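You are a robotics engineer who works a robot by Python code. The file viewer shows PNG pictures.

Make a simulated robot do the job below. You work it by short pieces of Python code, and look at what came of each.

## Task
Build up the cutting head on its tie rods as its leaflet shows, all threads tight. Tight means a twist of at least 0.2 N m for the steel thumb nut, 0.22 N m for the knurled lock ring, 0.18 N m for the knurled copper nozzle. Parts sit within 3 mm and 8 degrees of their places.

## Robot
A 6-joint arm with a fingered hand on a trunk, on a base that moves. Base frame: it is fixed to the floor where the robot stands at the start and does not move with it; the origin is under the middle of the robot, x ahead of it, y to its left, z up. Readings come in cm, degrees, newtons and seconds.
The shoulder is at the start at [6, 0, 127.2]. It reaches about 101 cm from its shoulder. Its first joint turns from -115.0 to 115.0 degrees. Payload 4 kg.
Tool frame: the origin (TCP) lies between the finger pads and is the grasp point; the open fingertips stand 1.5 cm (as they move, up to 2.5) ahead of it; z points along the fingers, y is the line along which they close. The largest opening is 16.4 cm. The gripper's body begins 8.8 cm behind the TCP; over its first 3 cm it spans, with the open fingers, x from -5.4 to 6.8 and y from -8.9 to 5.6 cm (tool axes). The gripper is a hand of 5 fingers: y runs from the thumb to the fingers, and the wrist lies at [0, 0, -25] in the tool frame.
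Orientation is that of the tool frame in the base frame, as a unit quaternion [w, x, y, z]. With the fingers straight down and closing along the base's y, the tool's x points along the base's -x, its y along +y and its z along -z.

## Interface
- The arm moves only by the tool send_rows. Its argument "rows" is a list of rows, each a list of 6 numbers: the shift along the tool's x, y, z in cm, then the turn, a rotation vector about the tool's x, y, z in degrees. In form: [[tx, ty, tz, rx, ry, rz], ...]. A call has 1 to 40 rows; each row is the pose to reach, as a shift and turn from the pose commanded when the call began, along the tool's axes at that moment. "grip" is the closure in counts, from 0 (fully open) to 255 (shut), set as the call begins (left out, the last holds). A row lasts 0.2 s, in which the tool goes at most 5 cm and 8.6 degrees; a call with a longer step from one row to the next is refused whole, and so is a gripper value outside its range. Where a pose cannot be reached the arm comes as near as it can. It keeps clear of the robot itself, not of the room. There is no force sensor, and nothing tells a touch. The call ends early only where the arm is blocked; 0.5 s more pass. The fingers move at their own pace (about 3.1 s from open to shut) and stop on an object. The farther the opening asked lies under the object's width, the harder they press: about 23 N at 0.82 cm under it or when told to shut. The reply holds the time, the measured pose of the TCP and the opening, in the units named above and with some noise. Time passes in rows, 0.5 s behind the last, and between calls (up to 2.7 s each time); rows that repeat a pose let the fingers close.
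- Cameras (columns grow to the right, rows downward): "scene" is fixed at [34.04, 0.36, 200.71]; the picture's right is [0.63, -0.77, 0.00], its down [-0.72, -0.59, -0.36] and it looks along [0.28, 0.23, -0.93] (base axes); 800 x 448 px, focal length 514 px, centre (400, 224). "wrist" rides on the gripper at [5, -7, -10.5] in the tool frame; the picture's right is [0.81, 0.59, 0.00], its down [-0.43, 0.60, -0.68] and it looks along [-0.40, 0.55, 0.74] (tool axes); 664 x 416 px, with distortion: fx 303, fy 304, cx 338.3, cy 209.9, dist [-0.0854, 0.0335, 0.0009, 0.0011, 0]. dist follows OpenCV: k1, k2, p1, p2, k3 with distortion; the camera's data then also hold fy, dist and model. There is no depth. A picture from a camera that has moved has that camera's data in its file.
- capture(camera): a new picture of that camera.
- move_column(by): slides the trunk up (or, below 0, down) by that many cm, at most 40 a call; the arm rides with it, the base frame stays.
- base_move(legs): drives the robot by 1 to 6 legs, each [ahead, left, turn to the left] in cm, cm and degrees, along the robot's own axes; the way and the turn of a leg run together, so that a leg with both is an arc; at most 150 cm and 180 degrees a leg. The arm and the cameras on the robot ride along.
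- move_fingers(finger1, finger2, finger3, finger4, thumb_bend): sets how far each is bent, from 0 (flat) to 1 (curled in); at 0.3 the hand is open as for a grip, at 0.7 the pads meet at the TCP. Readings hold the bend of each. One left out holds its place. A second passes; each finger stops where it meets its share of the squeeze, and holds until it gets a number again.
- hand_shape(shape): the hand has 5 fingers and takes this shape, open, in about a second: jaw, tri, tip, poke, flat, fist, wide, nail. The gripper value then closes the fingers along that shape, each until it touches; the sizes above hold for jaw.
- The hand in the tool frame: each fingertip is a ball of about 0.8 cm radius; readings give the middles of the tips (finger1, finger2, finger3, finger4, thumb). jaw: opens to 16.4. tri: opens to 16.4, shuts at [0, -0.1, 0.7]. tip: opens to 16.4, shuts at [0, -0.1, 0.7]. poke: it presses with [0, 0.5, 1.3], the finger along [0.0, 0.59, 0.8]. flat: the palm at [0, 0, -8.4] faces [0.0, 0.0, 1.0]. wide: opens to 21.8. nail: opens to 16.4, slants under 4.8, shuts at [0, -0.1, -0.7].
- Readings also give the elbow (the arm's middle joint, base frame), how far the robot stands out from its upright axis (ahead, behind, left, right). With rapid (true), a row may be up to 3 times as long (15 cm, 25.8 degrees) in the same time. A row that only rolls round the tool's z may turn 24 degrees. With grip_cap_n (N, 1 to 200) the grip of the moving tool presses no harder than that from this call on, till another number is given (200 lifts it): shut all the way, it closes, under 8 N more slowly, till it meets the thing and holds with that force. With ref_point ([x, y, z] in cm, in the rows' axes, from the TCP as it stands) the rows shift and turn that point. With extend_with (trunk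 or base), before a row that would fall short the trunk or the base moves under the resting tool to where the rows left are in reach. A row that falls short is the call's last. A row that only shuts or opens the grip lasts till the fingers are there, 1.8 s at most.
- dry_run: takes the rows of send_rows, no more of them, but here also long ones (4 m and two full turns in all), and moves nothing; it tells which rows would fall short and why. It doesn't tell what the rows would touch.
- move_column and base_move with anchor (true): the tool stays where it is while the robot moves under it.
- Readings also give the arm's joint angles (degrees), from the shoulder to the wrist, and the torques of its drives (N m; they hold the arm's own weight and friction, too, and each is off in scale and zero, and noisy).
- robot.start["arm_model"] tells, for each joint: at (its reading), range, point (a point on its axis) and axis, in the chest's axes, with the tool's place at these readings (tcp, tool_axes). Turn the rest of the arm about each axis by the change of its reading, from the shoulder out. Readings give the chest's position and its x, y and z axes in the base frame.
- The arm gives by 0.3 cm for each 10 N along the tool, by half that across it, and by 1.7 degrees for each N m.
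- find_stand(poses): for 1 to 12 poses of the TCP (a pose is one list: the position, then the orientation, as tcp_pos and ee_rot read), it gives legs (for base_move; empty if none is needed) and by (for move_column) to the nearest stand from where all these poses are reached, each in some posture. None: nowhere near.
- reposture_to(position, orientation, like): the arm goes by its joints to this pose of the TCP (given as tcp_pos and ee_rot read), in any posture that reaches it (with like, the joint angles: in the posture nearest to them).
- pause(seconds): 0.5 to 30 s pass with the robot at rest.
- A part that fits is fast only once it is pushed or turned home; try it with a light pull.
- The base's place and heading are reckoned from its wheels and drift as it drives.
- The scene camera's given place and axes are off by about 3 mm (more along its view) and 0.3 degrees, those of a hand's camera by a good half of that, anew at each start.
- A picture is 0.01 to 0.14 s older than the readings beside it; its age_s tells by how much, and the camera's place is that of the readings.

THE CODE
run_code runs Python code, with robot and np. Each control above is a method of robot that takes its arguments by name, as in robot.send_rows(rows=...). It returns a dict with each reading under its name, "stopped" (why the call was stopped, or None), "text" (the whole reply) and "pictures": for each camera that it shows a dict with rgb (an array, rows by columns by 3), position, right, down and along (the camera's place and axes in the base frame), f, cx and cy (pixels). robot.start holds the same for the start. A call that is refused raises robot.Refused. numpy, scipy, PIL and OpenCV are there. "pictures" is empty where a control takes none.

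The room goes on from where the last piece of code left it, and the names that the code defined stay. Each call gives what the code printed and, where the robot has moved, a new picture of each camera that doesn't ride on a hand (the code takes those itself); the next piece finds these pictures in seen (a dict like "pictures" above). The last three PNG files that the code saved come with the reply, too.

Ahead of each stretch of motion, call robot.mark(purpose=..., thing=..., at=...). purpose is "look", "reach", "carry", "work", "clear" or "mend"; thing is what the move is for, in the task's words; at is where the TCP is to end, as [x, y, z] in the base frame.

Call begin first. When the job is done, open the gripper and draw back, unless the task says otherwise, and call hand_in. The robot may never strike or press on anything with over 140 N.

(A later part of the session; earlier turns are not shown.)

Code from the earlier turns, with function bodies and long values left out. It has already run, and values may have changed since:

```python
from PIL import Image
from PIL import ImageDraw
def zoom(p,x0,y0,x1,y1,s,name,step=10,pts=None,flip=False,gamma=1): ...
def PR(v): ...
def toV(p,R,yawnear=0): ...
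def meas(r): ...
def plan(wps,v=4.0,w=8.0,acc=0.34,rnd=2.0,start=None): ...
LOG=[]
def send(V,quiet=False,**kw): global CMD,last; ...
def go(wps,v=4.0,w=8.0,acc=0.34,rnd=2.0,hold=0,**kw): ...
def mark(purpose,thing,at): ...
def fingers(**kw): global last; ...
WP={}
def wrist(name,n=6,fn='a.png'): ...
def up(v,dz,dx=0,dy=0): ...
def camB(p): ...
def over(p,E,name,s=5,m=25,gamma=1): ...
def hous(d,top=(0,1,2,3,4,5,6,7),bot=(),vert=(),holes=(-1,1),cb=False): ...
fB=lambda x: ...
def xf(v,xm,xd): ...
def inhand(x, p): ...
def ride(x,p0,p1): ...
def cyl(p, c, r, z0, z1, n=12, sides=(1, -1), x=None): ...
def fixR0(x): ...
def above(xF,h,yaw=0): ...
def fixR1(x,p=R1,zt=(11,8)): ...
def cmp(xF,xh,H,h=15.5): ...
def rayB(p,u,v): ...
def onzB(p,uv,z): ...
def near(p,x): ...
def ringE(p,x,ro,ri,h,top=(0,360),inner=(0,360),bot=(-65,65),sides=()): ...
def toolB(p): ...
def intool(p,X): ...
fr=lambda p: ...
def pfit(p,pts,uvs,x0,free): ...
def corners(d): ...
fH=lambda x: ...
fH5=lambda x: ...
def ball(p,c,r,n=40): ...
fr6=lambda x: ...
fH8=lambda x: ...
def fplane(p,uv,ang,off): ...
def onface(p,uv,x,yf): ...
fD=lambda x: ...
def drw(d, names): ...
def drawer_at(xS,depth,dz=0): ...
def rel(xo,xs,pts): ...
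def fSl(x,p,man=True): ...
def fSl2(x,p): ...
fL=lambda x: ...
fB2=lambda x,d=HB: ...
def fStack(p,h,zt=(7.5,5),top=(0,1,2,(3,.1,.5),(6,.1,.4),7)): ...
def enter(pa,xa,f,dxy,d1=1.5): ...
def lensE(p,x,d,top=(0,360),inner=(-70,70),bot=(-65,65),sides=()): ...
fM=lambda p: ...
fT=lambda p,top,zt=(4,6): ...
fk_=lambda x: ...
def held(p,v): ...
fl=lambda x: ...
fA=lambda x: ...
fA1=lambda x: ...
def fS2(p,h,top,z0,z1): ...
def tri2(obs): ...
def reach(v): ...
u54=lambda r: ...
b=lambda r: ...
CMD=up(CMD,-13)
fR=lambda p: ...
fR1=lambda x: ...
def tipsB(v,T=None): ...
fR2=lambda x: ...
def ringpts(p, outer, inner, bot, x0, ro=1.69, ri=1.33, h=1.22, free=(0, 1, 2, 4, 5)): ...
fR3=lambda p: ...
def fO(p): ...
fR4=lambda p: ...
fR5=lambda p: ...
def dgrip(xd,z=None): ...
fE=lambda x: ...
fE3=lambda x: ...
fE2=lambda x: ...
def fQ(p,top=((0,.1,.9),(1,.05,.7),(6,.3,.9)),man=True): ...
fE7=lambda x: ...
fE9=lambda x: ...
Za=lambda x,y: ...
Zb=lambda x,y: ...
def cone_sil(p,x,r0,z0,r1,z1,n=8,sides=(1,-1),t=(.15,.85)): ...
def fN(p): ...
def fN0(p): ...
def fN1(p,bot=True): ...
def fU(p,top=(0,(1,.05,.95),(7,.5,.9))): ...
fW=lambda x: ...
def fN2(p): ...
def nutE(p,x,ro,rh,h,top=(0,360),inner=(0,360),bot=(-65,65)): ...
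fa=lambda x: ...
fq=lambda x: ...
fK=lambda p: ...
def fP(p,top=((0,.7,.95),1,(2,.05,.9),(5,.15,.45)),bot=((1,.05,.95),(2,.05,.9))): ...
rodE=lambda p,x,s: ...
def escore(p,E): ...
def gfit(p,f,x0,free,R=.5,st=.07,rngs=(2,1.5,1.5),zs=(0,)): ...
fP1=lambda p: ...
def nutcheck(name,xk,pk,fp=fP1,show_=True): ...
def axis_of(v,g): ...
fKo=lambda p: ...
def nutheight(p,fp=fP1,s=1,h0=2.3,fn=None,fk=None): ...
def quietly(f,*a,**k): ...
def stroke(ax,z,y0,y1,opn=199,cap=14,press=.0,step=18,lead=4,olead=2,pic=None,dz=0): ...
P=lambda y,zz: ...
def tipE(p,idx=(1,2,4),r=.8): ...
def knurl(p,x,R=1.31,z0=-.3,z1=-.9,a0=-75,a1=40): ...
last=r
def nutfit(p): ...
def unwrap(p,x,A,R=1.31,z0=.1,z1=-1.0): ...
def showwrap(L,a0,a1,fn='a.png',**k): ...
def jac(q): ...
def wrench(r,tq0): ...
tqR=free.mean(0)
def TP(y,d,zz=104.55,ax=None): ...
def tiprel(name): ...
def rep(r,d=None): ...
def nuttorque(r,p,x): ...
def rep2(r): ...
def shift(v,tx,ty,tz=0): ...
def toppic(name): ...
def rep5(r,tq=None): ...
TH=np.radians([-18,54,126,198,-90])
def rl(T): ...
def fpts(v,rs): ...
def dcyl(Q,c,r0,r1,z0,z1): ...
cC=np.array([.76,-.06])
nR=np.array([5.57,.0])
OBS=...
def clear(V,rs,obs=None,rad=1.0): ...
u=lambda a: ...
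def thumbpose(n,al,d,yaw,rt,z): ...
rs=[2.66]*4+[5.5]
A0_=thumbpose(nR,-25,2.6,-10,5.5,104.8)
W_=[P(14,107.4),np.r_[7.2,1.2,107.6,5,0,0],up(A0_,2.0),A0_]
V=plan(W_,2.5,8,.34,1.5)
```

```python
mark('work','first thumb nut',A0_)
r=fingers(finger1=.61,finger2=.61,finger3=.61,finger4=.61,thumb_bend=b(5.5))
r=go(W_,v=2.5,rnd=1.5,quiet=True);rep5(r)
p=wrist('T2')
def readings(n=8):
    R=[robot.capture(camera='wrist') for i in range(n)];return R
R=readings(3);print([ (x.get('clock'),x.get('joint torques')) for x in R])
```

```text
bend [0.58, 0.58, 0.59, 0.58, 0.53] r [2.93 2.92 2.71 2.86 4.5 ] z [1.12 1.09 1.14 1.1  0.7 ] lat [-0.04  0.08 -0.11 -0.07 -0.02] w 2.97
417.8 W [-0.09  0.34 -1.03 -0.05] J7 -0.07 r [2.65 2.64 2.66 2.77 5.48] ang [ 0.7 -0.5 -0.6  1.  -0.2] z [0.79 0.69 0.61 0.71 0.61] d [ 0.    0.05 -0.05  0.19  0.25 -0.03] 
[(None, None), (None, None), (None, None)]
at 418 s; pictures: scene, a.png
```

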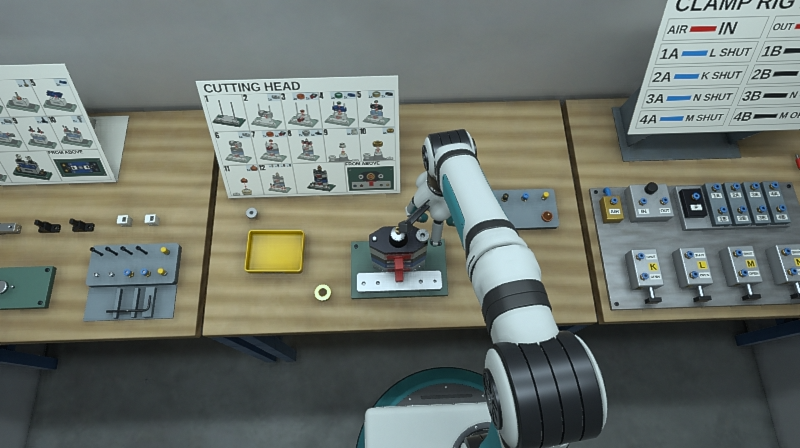

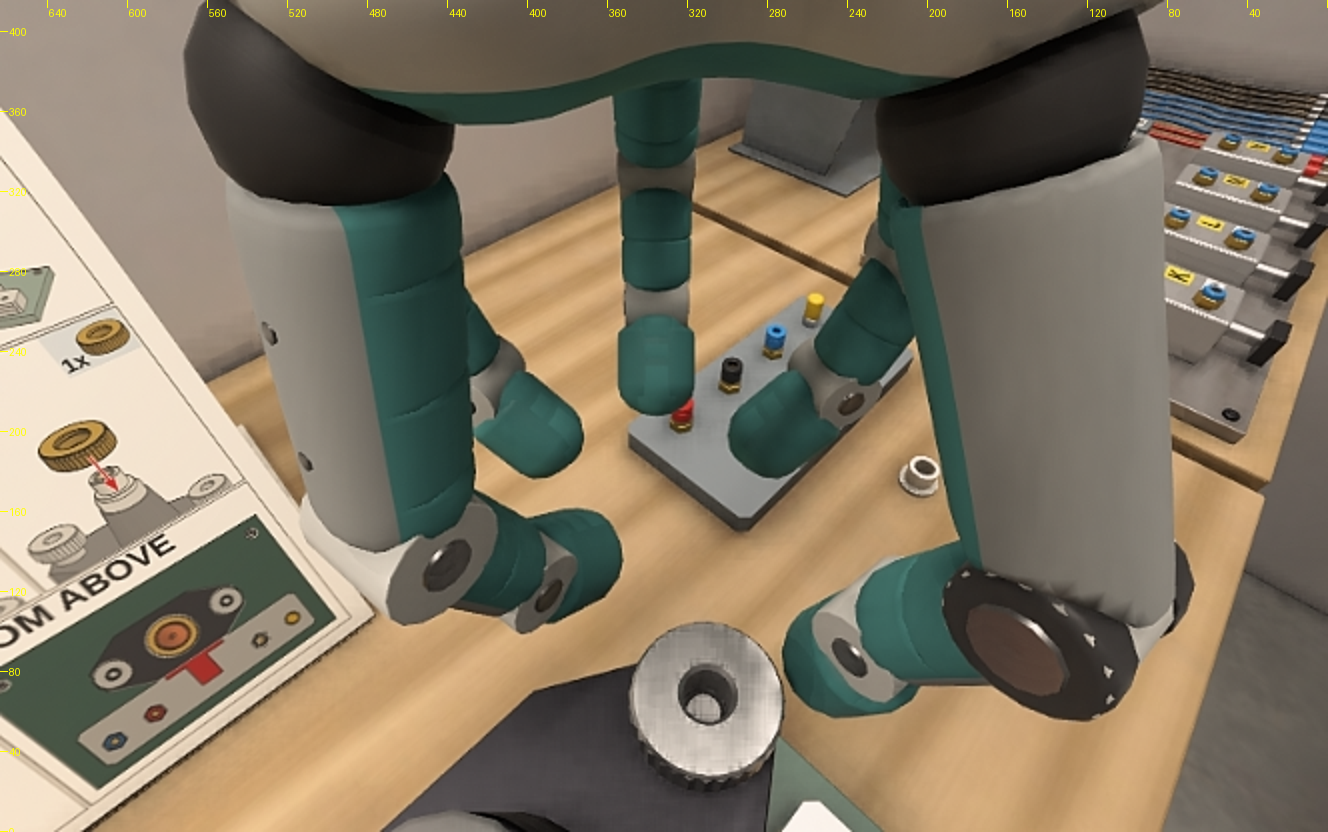

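```python
pT2=WP['T2']
xk2=gfit(pT2,fK(pT2),np.r_[5.57,0,104.65,0,0,0],[0,1,2],R=.4);print(xk2)
def roll(r,n,tq=None,pr=True):
    W=wrench(r,tqR if tq is None else tq);v=toV(*meas(r),CMD[3]);p_,R=PR(v);Fb=R@W[:3]
    t=p_+R@np.array(r['fingertips'][4]);d=t[:2]-n;al=np.degrees(np.arctan2(d[1],d[0]))
    N=-Fb[:2]@u(al);f=Fb[:2]@u(al-90)
    if pr: print(r['clock'],'F',Fb.round(1),'tip',t.round(2),'al %.0f d %.2f N %.1f f %.1f mu %.2f'%(al,np.hypot(*d),N,f,f/max(N,1e-3)),'J7',r['joint torques'][6],'th',r['fingertips'][4],'dv',(v-CMD).round(2),r['stopped'] or '')
    return N,f,al,Fb
def mv(v,d): return v+np.r_[d[0],d[1],0,0,0,0]
roll(last,nR)
v1=mv(A0_,.5*u(155));v2=mv(v1,1.0*u(165))
r=go([v1,v2],v=.6,rnd=.2,quiet=True);roll(r,nR)
p=wrist('T3')
```

```text
fit [  5.62  -0.18 104.88   0.     0.     0.  ] med 0.33 in 0.77 sd [0.   0.   0.02]
[  5.62283545  -0.17740912 104.87661647   0.           0.           0.        ]
417.8 F [0.1 0.3 1. ] tip [  7.97  -1.04 104.12] al -23 d 2.62 N -0.0 f -0.3 mu -346.37 J7 -0.07 th [-0.02, -5.48, 0.61] dv [ 0.    0.05 -0.05  0.19  0.25 -0.03] 
419.2 F [-13.3   4.5  -0.6] tip [  7.19  -0.91 104.25] al -29 d 1.86 N 13.8 f 2.6 mu 0.19 J7 0.59 th [-0.04, -5.57, 0.68] dv [ 0.52 -0.19  0.16  1.37  0.23 -0.28]
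at 419 s; pictures: scene, a.png
```

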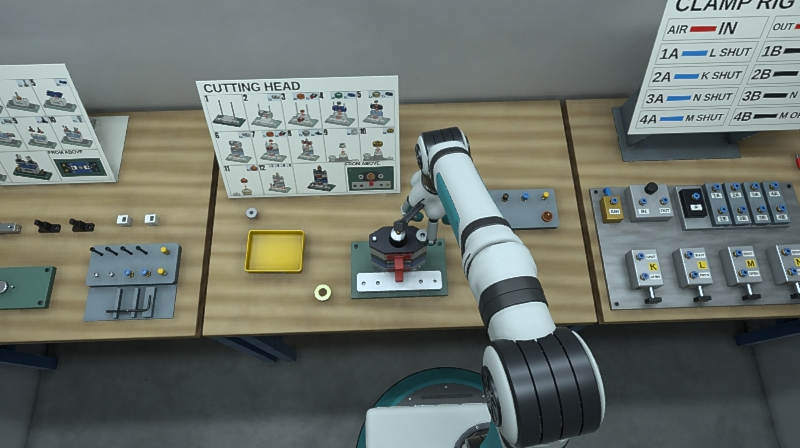

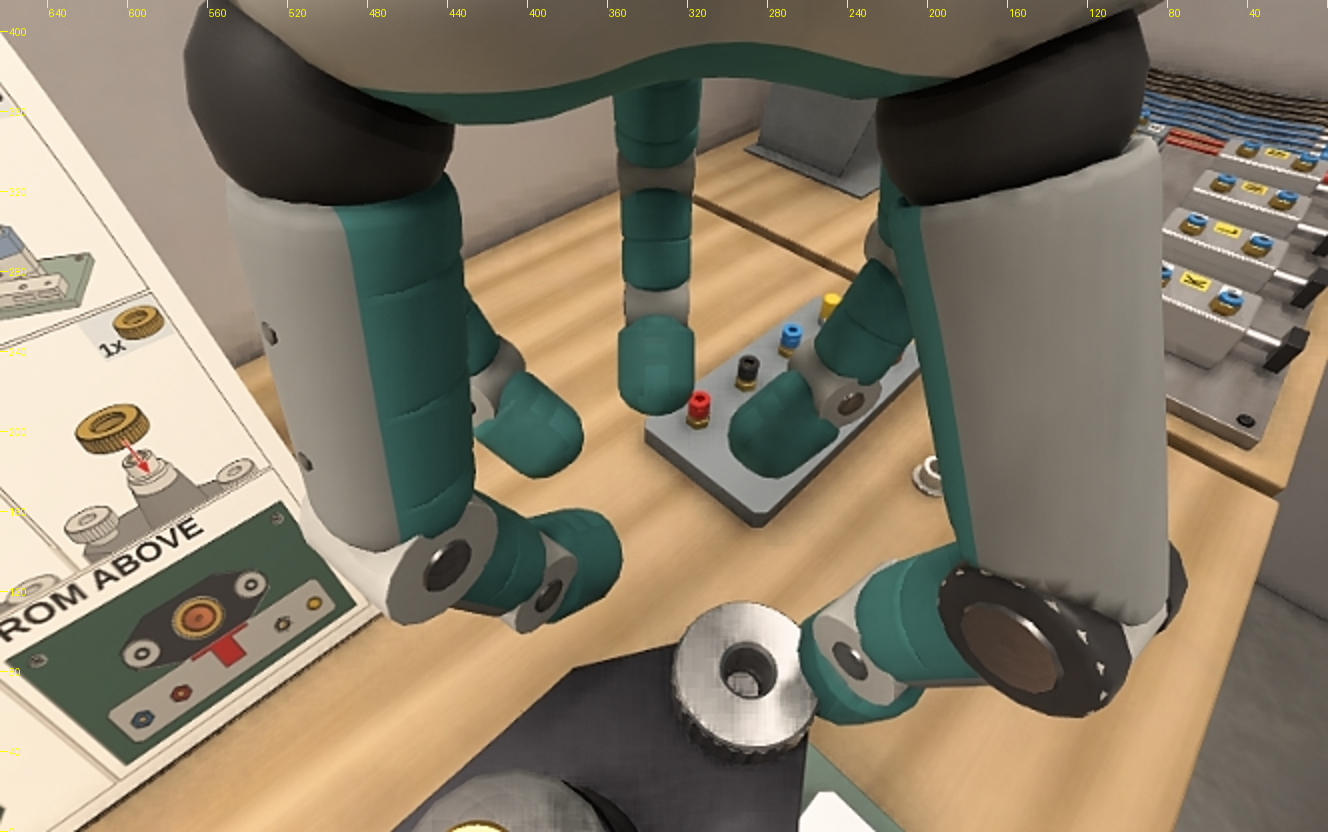

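```python
v3=up(mv(CMD,.75*u(175)),-.12)
r=go([v3],v=.5,quiet=True);roll(r,nR)
p=wrist('T4')
```

```text
420.5 F [-27.1   9.2  -2.7] tip [  7.05  -1.05 104.01] al -35 d 1.82 N 27.4 f 8.2 mu 0.30 J7 1.29 th [-0.04, -5.57, 0.68] dv [ 1.03 -0.38 -0.02  2.39 -0.39 -0.27]
at 420 s; pictures: scene, a.png
```

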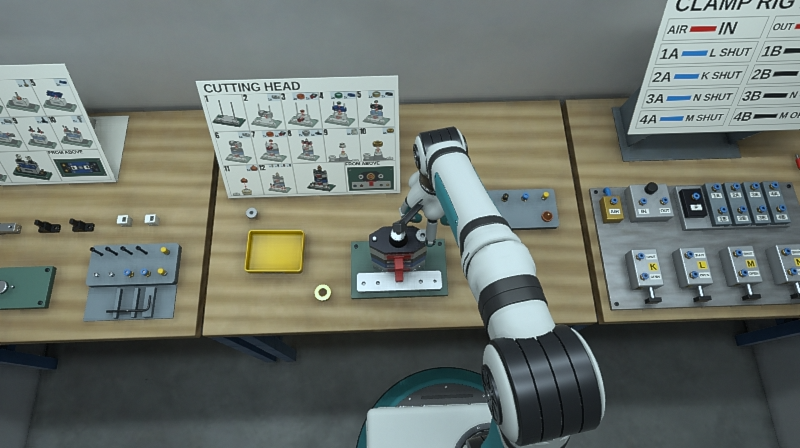

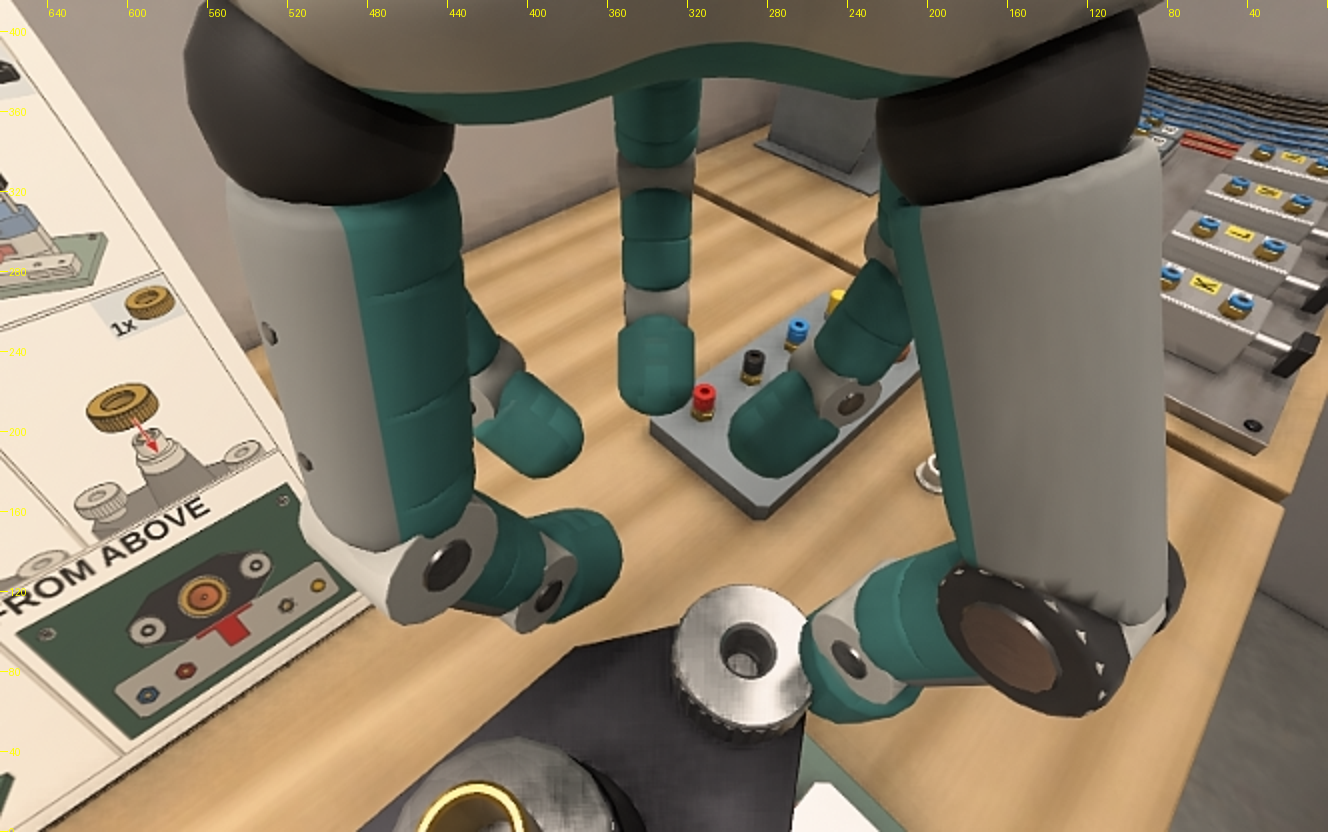

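```python
def nutin(name,x0=None):
    p=WP[name];f=lambda x:np.r_[ringE(p,x,1.26,.5,1.12,top=(40,270),bot=None)]
    x=gfit(p,f,np.r_[5.6,-.1,104.75,0,0,0] if x0 is None else x0,[0,1,2],R=.5);p['xk']=x
    t=intool(p,x[:3]);T=np.array(p['r']['fingertips'][4]);d=T-t
    print(name,'nut in tool',t.round(2),'tip-nut',d.round(2),'d %.2f phi %.0f'%(np.hypot(*d[:2]),np.degrees(np.arctan2(-d[0],-d[1]))));return x
for n_ in ['T2','T3','T4']: nutin(n_)
showwrap([(WP[n_],WP[n_]['xk']) for n_ in ['T2','T3','T4']],150,280)
```

```text
fit [  5.61  -0.18 104.91   0.     0.     0.  ] med 0.28 in 0.93 sd [0.01 0.   0.02]
T2 nut in tool [ 2.59 -4.76  0.05] tip-nut [-2.61 -0.72  0.56] d 2.71 phi 75
fit [  5.59  -0.24 104.77   0.     0.     0.  ] med 0.22 in 0.92 sd [0.01 0.   0.03]
T3 nut in tool [ 1.72 -4.84  0.23] tip-nut [-1.76 -0.73  0.45] d 1.90 phi 67
fit [  5.54  -0.14 104.78   0.     0.     0.  ] med 0.28 in 0.87 sd [0.01 0.   0.03]
T4 nut in tool [ 1.53 -4.6   0.12] tip-nut [-1.57 -0.97  0.56] d 1.85 phi 58
at 420 s; pictures: a.png
```

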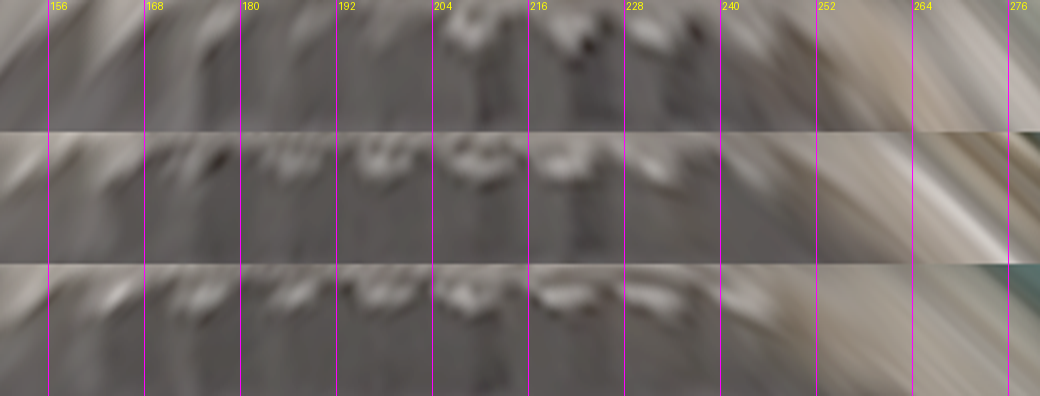

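```python
def roll2(name,n=nR,rc=1.17,x0=None):
    r=last;p=wrist(name,fn=None);x=quietly(nutin,name,x0)
    t=intool(p,x[:3]);T=np.array(r['fingertips'][4]);d=(T-t);W=wrench(r,tqR)
    e=d[:2]/np.hypot(*d[:2]);N=-W[:2]@e;f=e[0]*W[1]-e[1]*W[0]
    print(r['clock'],name,'W',W.round(2),'tip-nut',d.round(2),'d %.2f phi %.0f N %.1f f %.1f ratio %.2f twist %.3f'%(np.hypot(*d[:2]),np.degrees(np.arctan2(-d[0],-d[1])),N,f,f/max(N,.01),f*rc/100),'th',T,'dv',(toV(*meas(r),CMD[3])-CMD).round(2))
    return N,f
roll2('T4b')
r=go([mv(CMD,[-.8,.5])],v=.5,quiet=True);roll2('T5')
zoom(WP['T5'],0,0,664,416,2,'a.png',step=40,flip=True)
```

```text
T4b nut in tool [ 1.53 -4.6   0.12] tip-nut [-1.57 -0.97  0.56] d 1.85 phi 58
420.5 T4b W [28.12  5.56  2.52  1.39] tip-nut [-1.57 -0.97  0.56] d 1.85 phi 58 N 26.8 f 10.1 ratio 0.38 twist 0.118 th [-0.04 -5.57  0.68] dv [ 1.03 -0.38 -0.02  2.39 -0.39 -0.27]
T5 nut in tool [ 0.65 -4.61  0.22] tip-nut [-0.67 -1.89  0.51] d 2.00 phi 20
421.8 T5 W [ 5.04 10.75 -0.43 -0.03] tip-nut [-0.67 -1.89  0.51] d 2.00 phi 20 N 11.8 f 1.2 ratio 0.10 twist 0.014 th [-0.02 -6.5   0.73] dv [ 0.52 -0.64  0.04  3.32 -0.53 -0.2 ]
at 422 s; pictures: scene, a.png
```

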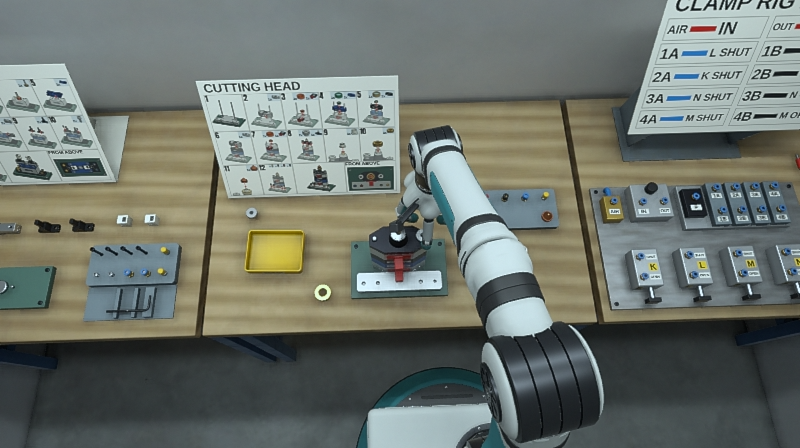

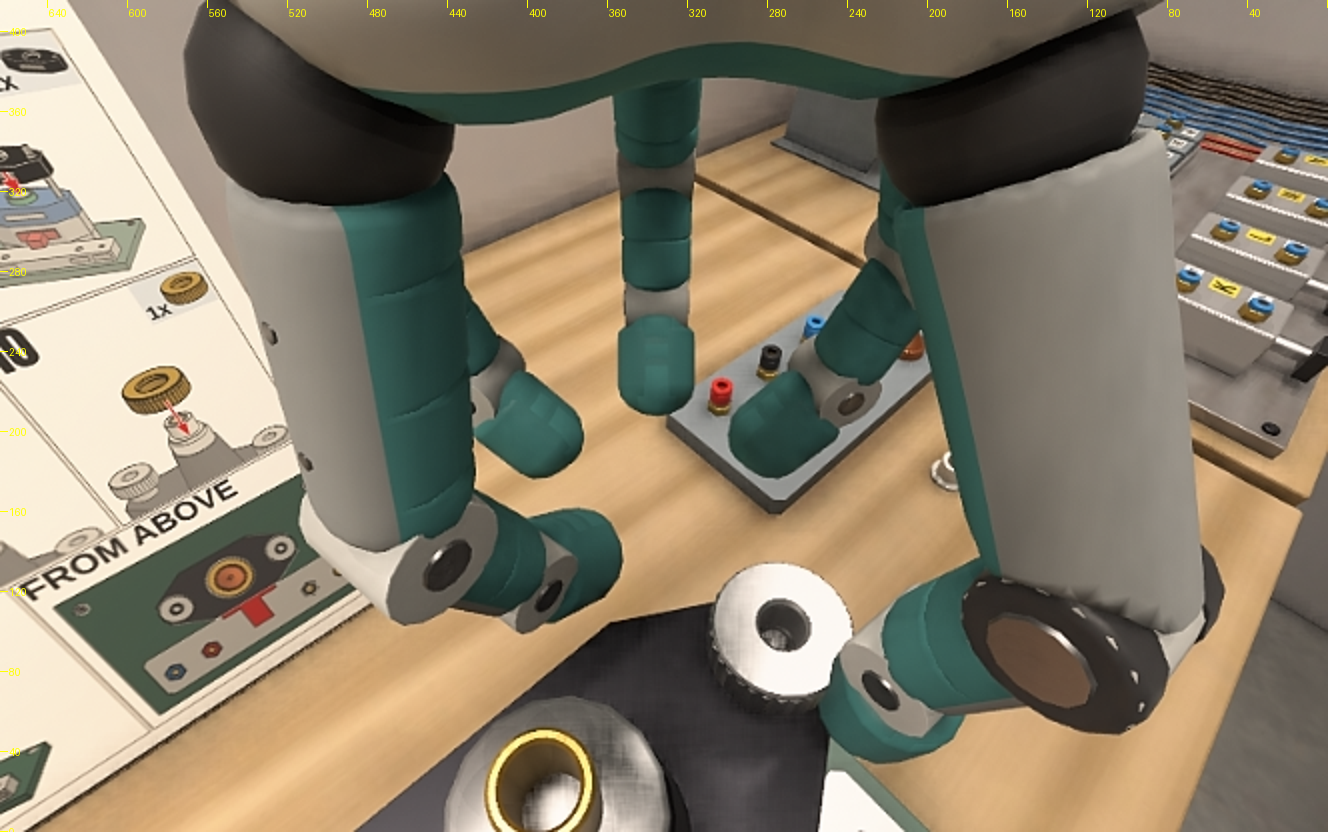

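```python
print(last['text'])
p=wrist('T6',fn=None);nutin('T6')
showwrap([(WP[n_],WP[n_]['xk']) for n_ in ['T3','T4','T5','T6']],150,280,fn='b.png')
zoom(WP['T6'],0,0,664,416,2,'a.png',step=40,flip=True)
print(toV(*meas(last),CMD[3]),CMD)
print(camB(WP['T5'])[0],camB(WP['T6'])[0])
```

```text
clock: 421.8
tcp_pos: [67.89, 20.62, 104.72]
ee_rot: [0.0, 0.464, 0.886, -0.005]
grip_width: 4.76
shape: fingers
bend: [0.61, 0.61, 0.61, 0.61, 0.43]
fingertips: [[2.53, -0.79, 0.79], [1.57, 2.12, 0.69], [-1.54, 2.17, 0.61], [-2.62, -0.9, 0.71], [-0.02, -6.5, 0.73]]
joint angles: [-10.9, 13.1, 0.0, 108.6, -0.3, 59.0, 17.7]
joint torques: [0.89, -17.59, 0.72, -10.91, 0.41, -3.07, -0.05]
elbow: [45.49, -7.66, 147.62]
joints allow a turn about the tool's z of: [150.0, -190.0]
trunk travel left (down, up): [-67.0, 32.0]
robot x, y, heading: [33.58, -20.79, 41.5]
stands out: [59.5, 33.4, 30.8, 30.8]
chest position: [33.79, -21.06, 114.05]
chest axes: [[0.7518, 0.6594, 0.0005], [-0.6594, 0.7518, 0.0019], [0.0009, -0.0017, 1.0]]
fit [  5.14   0.02 104.6    0.     0.     0.  ] med 0.13 in 0.97 sd [0.01 0.   0.02]
T6 nut in tool [ 0.65 -4.61  0.22] tip-nut [-0.67 -1.89  0.51] d 2.00 phi 20
[  6.43430936   4.71252194 104.72        -6.68228463  -0.53496693  -0.20491394] [  5.91523948   5.35313014 104.68       -10.           0.           0.        ]
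[  0.21891117  -1.56895329 115.2891335 ] [  0.21891117  -1.56895329 115.2891335 ]
at 422 s; pictures: b.png, a.png
```

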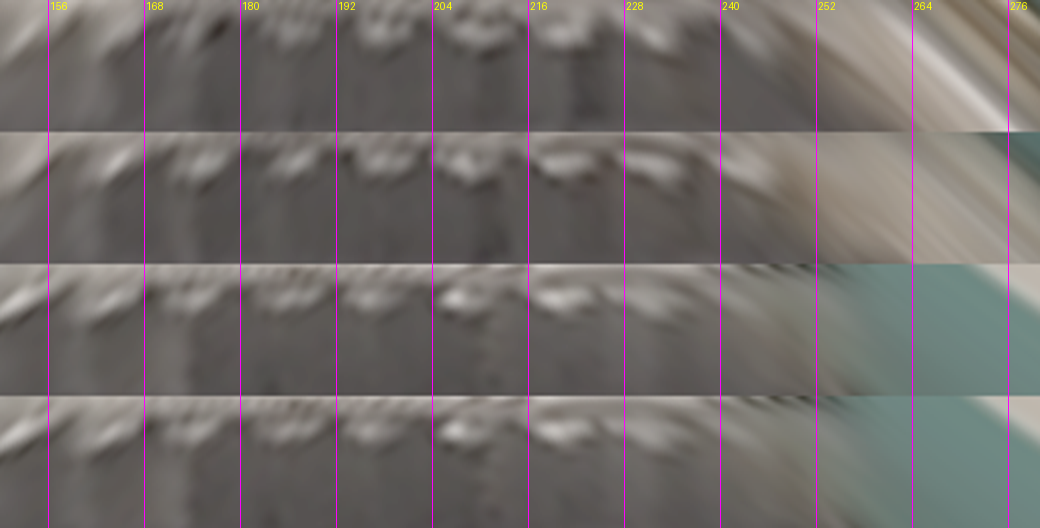

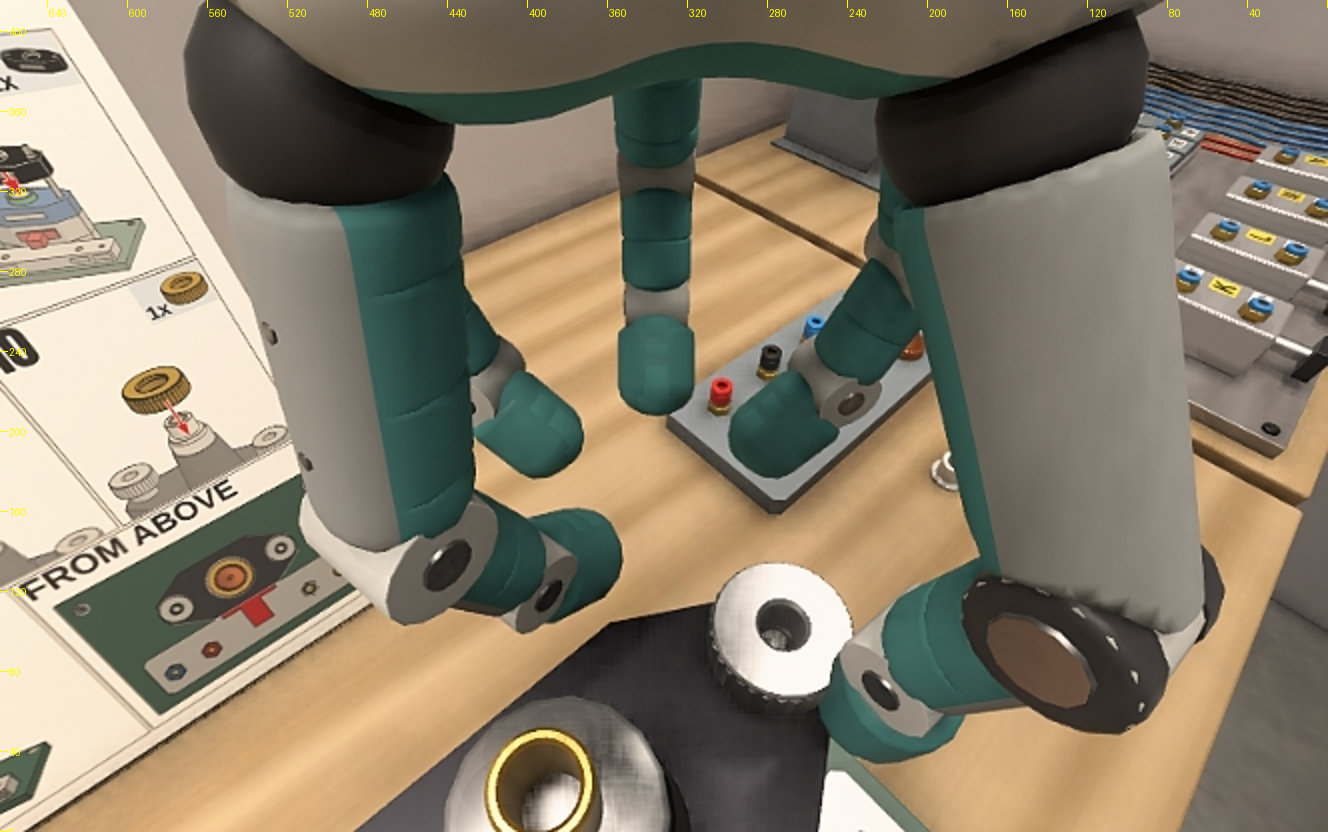

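```python
r=go([mv(CMD,[.3,-1.3])],v=.8,quiet=True);roll(r,nR)
p=wrist('T7',fn=None);nutin('T7')
showwrap([(WP[n_],WP[n_]['xk']) for n_ in ['T3','T4','T7']],150,280,fn='b.png')
zoom(WP['T7'],0,0,664,416,2,'a.png',step=40,flip=True)
print(last['text'])
```

```text
422.9 F [8.7 5.4 0.7] tip [  4.8   -1.81 104.1 ] al -113 d 1.96 N 8.4 f -5.9 mu -0.70 J7 -0.37 th [0.02, -5.72, 0.53] dv [-0.31 -0.25 -0.06 -0.89 -0.07  0.22] 
fit [  5.49  -0.18 104.8    0.     0.     0.  ] med 0.1 in 0.95 sd [0.02 0.01 0.03]
T7 nut in tool [-0.4  -3.79  0.  ] tip-nut [ 0.42 -1.93  0.53] d 1.98 phi -12
clock: 422.9
tcp_pos: [66.86, 20.42, 104.62]
ee_rot: [-0.002, 0.496, 0.868, 0.0]
grip_width: 3.94
shape: fingers
bend: [0.61, 0.61, 0.61, 0.61, 0.44]
fingertips: [[2.53, -0.79, 0.79], [1.57, 2.12, 0.69], [-1.54, 2.17, 0.61], [-2.62, -0.9, 0.71], [0.02, -5.72, 0.53]]
joint angles: [-10.9, 11.4, 0.0, 110.8, 0.5, 57.7, 21.2]
joint torques: [3.92, -16.99, 0.84, -7.66, -2.44, -1.07, -0.37]
elbow: [44.93, -8.37, 148.11]
joints allow a turn about the tool's z of: [150.0, -190.0]
trunk travel left (down, up): [-67.0, 32.0]
robot x, y, heading: [33.59, -20.78, 41.4]
stands out: [58.8, 33.4, 30.9, 30.8]
chest position: [33.71, -20.75, 114.21]
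chest axes: [[0.7527, 0.6584, -0.0004], [-0.6584, 0.7527, -0.0022], [-0.0011, 0.0019, 1.0]]
at 423 s; pictures: scene, b.png, a.png
```

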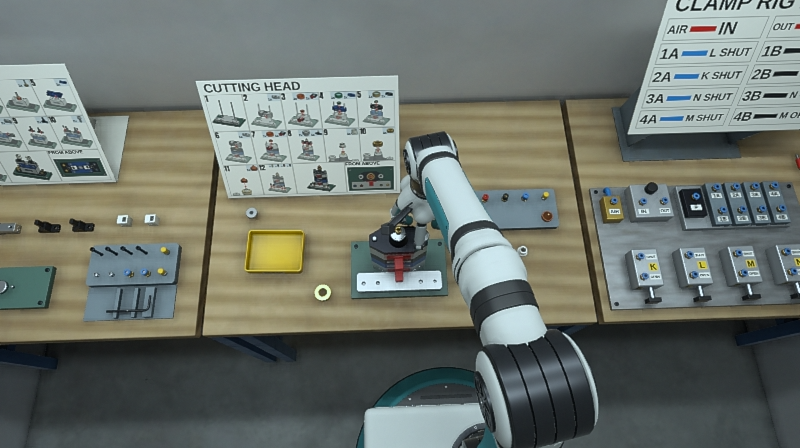

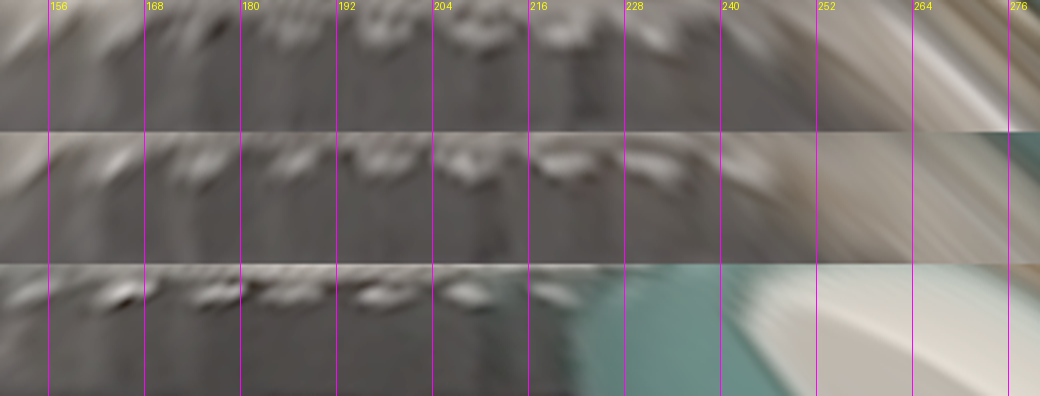

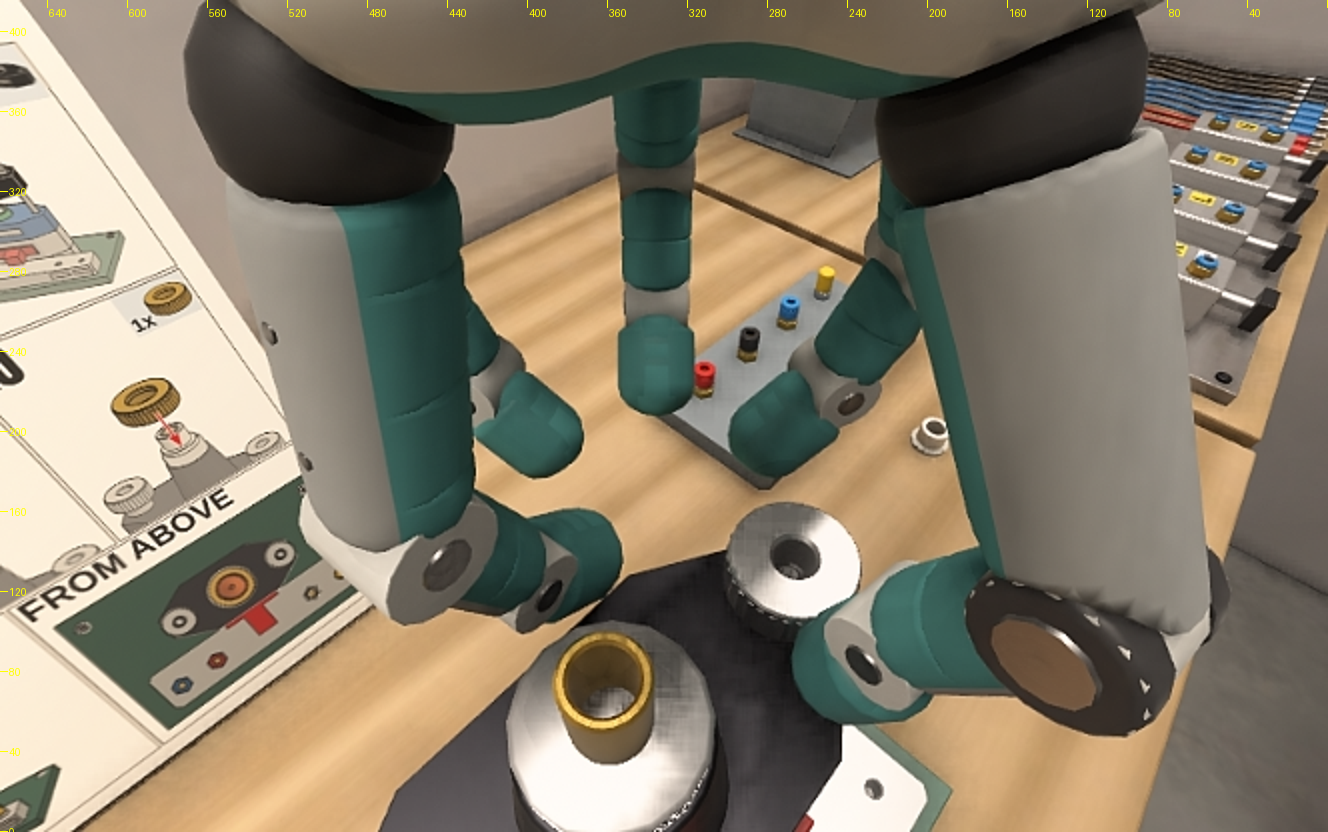

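```python
ims=[]
for k in ['Q12','Q13','Q15','Q16','T0','Q14']:
    p=WP[k];im=p['rgb'][120:290,250:430][::-1,::-1];im=(255*(im/255.)**.7).astype(np.uint8)
    I=Image.fromarray(np.ascontiguousarray(im)).resize((540,510),Image.BICUBIC);ImageDraw.Draw(I).text((5,5),k,fill=(255,255,0));ims.append(np.array(I))
    print(k,p['r']['clock'],p['r']['fingertips'],p['r']['bend'],p['r']['grip_width'])
Image.fromarray(np.r_[np.concatenate(ims[:3],1),np.concatenate(ims[3:],1)]).save('a.png')
```

```text
Q12 362.5 [[8.96, -3.05, 0.48], [1.06, 1.28, 0.45], [-0.83, 1.33, 0.56], [-9.05, -2.92, 0.45], [-0.02, -1.39, 0.48]] [0.26, 0.67, 0.67, 0.25, 0.65] 2.07
Q13 381.3 [[8.89, -2.94, 0.46], [0.79, 1.23, 0.36], [-1.68, 0.31, 0.28], [-8.84, -2.88, 0.49], [-0.03, -1.29, 0.37]] [0.27, 0.68, 0.69, 0.27, 0.66] 2.02
Q15 386.6 [[9.21, -2.91, 0.31], [1.19, 0.73, 0.4], [-0.76, 1.53, 0.45], [-8.93, -2.87, 0.5], [-0.03, -1.58, 0.47]] [0.25, 0.69, 0.66, 0.27, 0.66] 2.03
Q16 387.3 [[9.0, -2.88, 0.53], [0.9, 1.07, 0.43], [-0.76, 1.53, 0.45], [-8.93, -2.87, 0.5], [-0.04, -1.51, 0.62]] [0.26, 0.68, 0.66, 0.27, 0.65] 2.03
T0 412.4 [[1.51, -0.58, 1.02], [1.26, 1.67, 1.11], [-1.21, 1.46, 1.09], [-1.44, -0.48, 0.85], [0.01, -0.97, 0.8]] [0.64, 0.62, 0.63, 0.65, 0.7] 0.14
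Q14 383.7 [[11.22, -3.68, -1.05], [1.53, 2.17, 0.58], [-1.62, 2.08, 0.61], [-11.32, -3.67, -1.09], [0.07, -2.67, 0.78]] [0.0, 0.61, 0.61, 0.0, 0.61] 3.6
at 423 s; pictures: a.png
```

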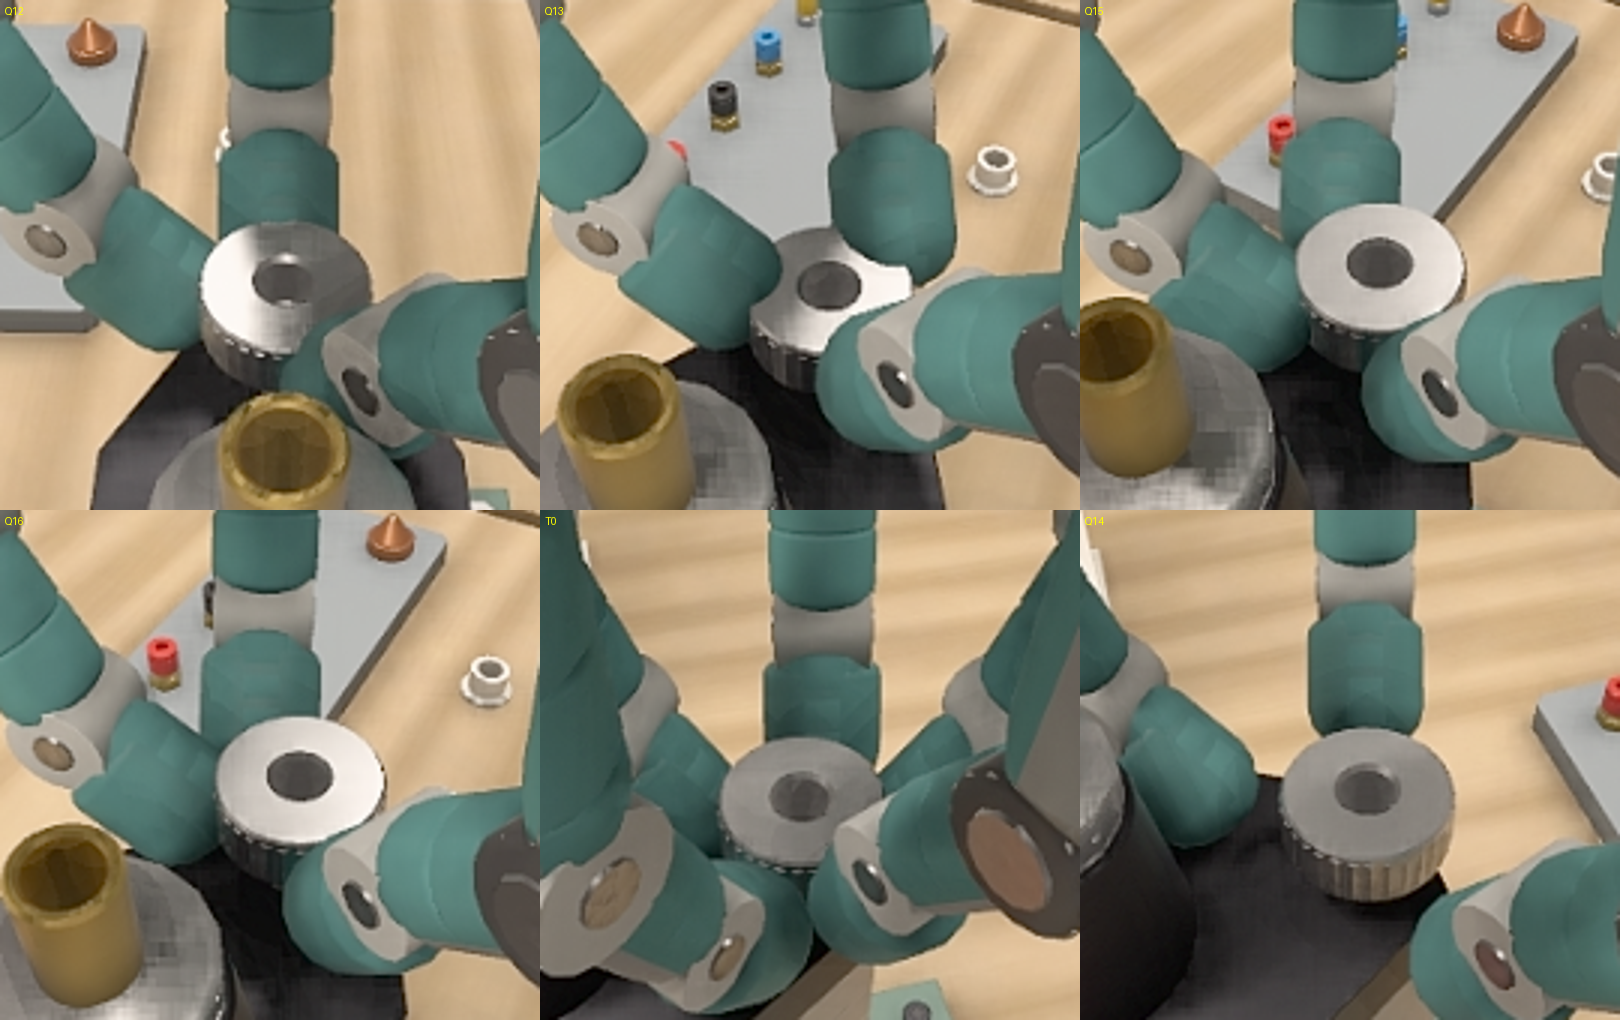

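```python
for c,r in LOG:
    if 325<r['clock']<389:
        a,l,z=rl(r['fingertips'])
        if a[4]<2.3: print(r['clock'],c[[2,3]].round(2),'w',r['grip_width'],r['bend'],'r',a,'z',z,'J7',r['joint torques'][6])
print(robot.start['text'][:3000])
```

```text
326.9 [104.87 -54.  ] w 2.08 [0.19, 0.65, 0.65, 0.19, 0.65] r [10.3   1.8   1.8  10.44  1.78] z [ 0.07  0.6   0.61 -0.01  0.55] J7 -0.03
330.7 [104.93 -54.  ] w 2.28 [0.24, 0.66, 0.65, 0.21, 0.64] r [ 9.78  1.76  1.8  10.19  1.81] z [0.32 0.63 0.73 0.21 0.58] J7 0.0
334.5 [104.9 -54. ] w 2.16 [0.23, 0.65, 0.65, 0.24, 0.65] r [9.95 1.92 1.84 9.63 1.75] z [0.36 0.55 0.62 0.37 0.66] J7 -0.07
338.5 [104.88 -54.  ] w 2.21 [0.23, 0.66, 0.65, 0.23, 0.64] r [9.91 1.75 1.87 9.91 1.83] z [0.35 0.62 0.61 0.18 0.56] J7 -0.02
342.4 [104.85 -54.  ] w 1.97 [0.19, 0.65, 0.65, 0.26, 0.66] r [10.15  1.83  1.91  9.64  1.67] z [0.22 0.61 0.62 0.32 0.74] J7 -0.01
346.8 [104.83 -54.  ] w 2.16 [0.27, 0.65, 0.65, 0.27, 0.64] r [9.29 1.81 1.72 9.39 1.82] z [0.55 0.61 0.65 0.48 0.61] J7 -0.04
351.0 [104.8 -54. ] w 2.12 [0.22, 0.65, 0.65, 0.2, 0.65] r [ 9.95  1.85  1.89 10.14  1.66] z [0.16 0.55 0.76 0.14 0.54] J7 -0.02
354.7 [104.78 -54.  ] w 2.27 [0.16, 0.65, 0.65, 0.2, 0.65] r [10.53  1.91  1.95 10.29  1.68] z [-0.05  0.58  0.6   0.12  0.63] J7 -0.06
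358.4 [104.75 -54.  ] w 2.21 [0.21, 0.65, 0.65, 0.22, 0.64] r [10.06  1.75  1.67  9.97  1.82] z [0.06 0.71 0.53 0.23 0.57] J7 0.08
362.5 [104.78 -54.  ] w 2.07 [0.26, 0.67, 0.67, 0.25, 0.65] r [9.46 1.66 1.56 9.51 1.39] z [0.48 0.45 0.56 0.45 0.48] J7 -0.06
366.8 [104.76 -54.  ] w 2.0 [0.23, 0.68, 0.68, 0.18, 0.65] r [ 9.91  1.45  1.46 10.32  1.44] z [0.41 0.48 0.47 0.1  0.45] J7 0.01
370.9 [104.74 -54.  ] w 2.06 [0.23, 0.69, 0.67, 0.17, 0.65] r [ 9.83  1.21  1.56 10.5   1.45] z [0.25 0.42 0.49 0.06 0.41] J7 0.06
375.1 [104.72 -54.  ] w 2.24 [0.24, 0.68, 0.66, 0.17, 0.65] r [ 9.63  1.4   1.73 10.35  1.76] z [ 0.38  0.36  0.57 -0.07  0.58] J7 0.16
378.5 [104.74  17.5 ] w 2.13 [0.12, 0.66, 0.65, 0.13, 0.65] r [11.13  1.75  1.89 11.07  1.7 ] z [-0.36  0.59  0.64 -0.4   0.62] J7 -0.09
380.2 [104.74  -6.  ] w 2.13 [0.26, 0.66, 0.65, 0.27, 0.65] r [9.34 1.63 1.92 9.3  1.7 ] z [0.52 0.58 0.62 0.49 0.62] J7 0.11
381.3 [104.74 -30.  ] w 2.02 [0.27, 0.68, 0.69, 0.27, 0.66] r [9.36 1.46 1.24 9.3  1.29] z [0.46 0.36 0.28 0.49 0.37] J7 0.09
385.2 [104.55  17.5 ] w 2.16 [0.12, 0.65, 0.65, 0.12, 0.65] r [11.26  1.79  1.93 11.22  1.64] z [-0.61  0.63  0.57 -0.52  0.64] J7 0.02
386.1 [104.55 -22.  ] w 2.04 [0.24, 0.69, 0.66, 0.26, 0.66] r [9.7  1.36 1.68 9.42 1.58] z [0.31 0.4  0.45 0.45 0.47] J7 0.0
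387.3 [104.55 -27.  ] w 2.03 [0.26, 0.68, 0.66, 0.27, 0.65] r [9.45 1.39 1.68 9.38 1.51] z [0.53 0.43 0.45 0.5  0.62] J7 0.17
clock: 0.0
tcp_pos: [38.78, -23.36, 119.77]
ee_rot: [0.001, 0.0, 1.0, 0.0]
grip_width: 16.38
shape: jaw
bend: [0.3, 0.3, 0.3, 0.3, 0.3]
fingertips: [[8.47, -2.85, 0.69], [5.26, 7.31, 0.71], [-5.33, 7.31, 0.68], [-8.5, -2.84, 0.64], [0.01, -9.05, 0.76]]
joint angles: [35.6, -0.5, 0.0, 121.7, 0.0, 58.8, -125.6]
joint torques: [1.38, -11.98, 0.77, -6.95, 0.01, -0.13, -0.03]
elbow: [8.76, -1.94, 162.76]
trunk travel left (down, up): [-80.0, 19.0]
robot x, y, heading: [-0.11, -0.33, -0.1]
stands out: [48.4, 30.8, 30.8, 33.3]
chest position: [0.06, 0.03, 127.12]
chest axes: [[1.0, 0.0, -0.0006], [0.0, 1.0, -0.0002], [0.0006, 0.0002, 1.0]]
at 423 s; pictures: none, as the robot has not moved
```

```python
nRc=np.array([5.58,-.15]);yw=-10;zt=104.75
TP=lambda al,d:thumbpose(nRc,al,d,yw,5.5,zt)
elat=u(180+yw);erad=u(90+yw)
c0=TP(270+yw+47,2.12)
c1=mv(c0,(.91+.18)*elat+(1.3+.16)*erad)
wps=[mv(CMD,.7*u(215)),TP(250,2.6),TP(280,2.6),TP(270+yw+47,2.5),c0,c1]
V=plan(wps,.9,8,.34,.3);print(len(V));print(clear(V[:-3],rs))
r=send(V,quiet=True);roll2('T8')
zoom(WP['T8'],0,0,664,416,2,'a.png',step=40,flip=True)
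```

```text
9
{'cone': [-0.04, 3.79, 5.69, 4.73, 1.56], 'collar': [-0.15, 4.58, 6.41, 5.5, 2.26], 'tube': [0.36, 5.6, 7.4, 6.52, 3.18], 'nutR': [0.41, 2.8, 2.87, 0.84, -0.7]}
T8 nut in tool [ 1.77 -4.79  0.07] tip-nut [-1.73  1.01 -0.29] d 2.01 phi 120
425.0 T8 W [24.49  9.33  4.84  1.07] tip-nut [-1.73  1.01 -0.29] d 2.01 phi 120 N 16.5 f -20.4 ratio -1.24 twist -0.239 th [ 0.04 -3.78 -0.22] dv [ 0.99 -0.74  0.1   1.63 -0.58 -0.09]
at 425 s; pictures: scene, a.png
```

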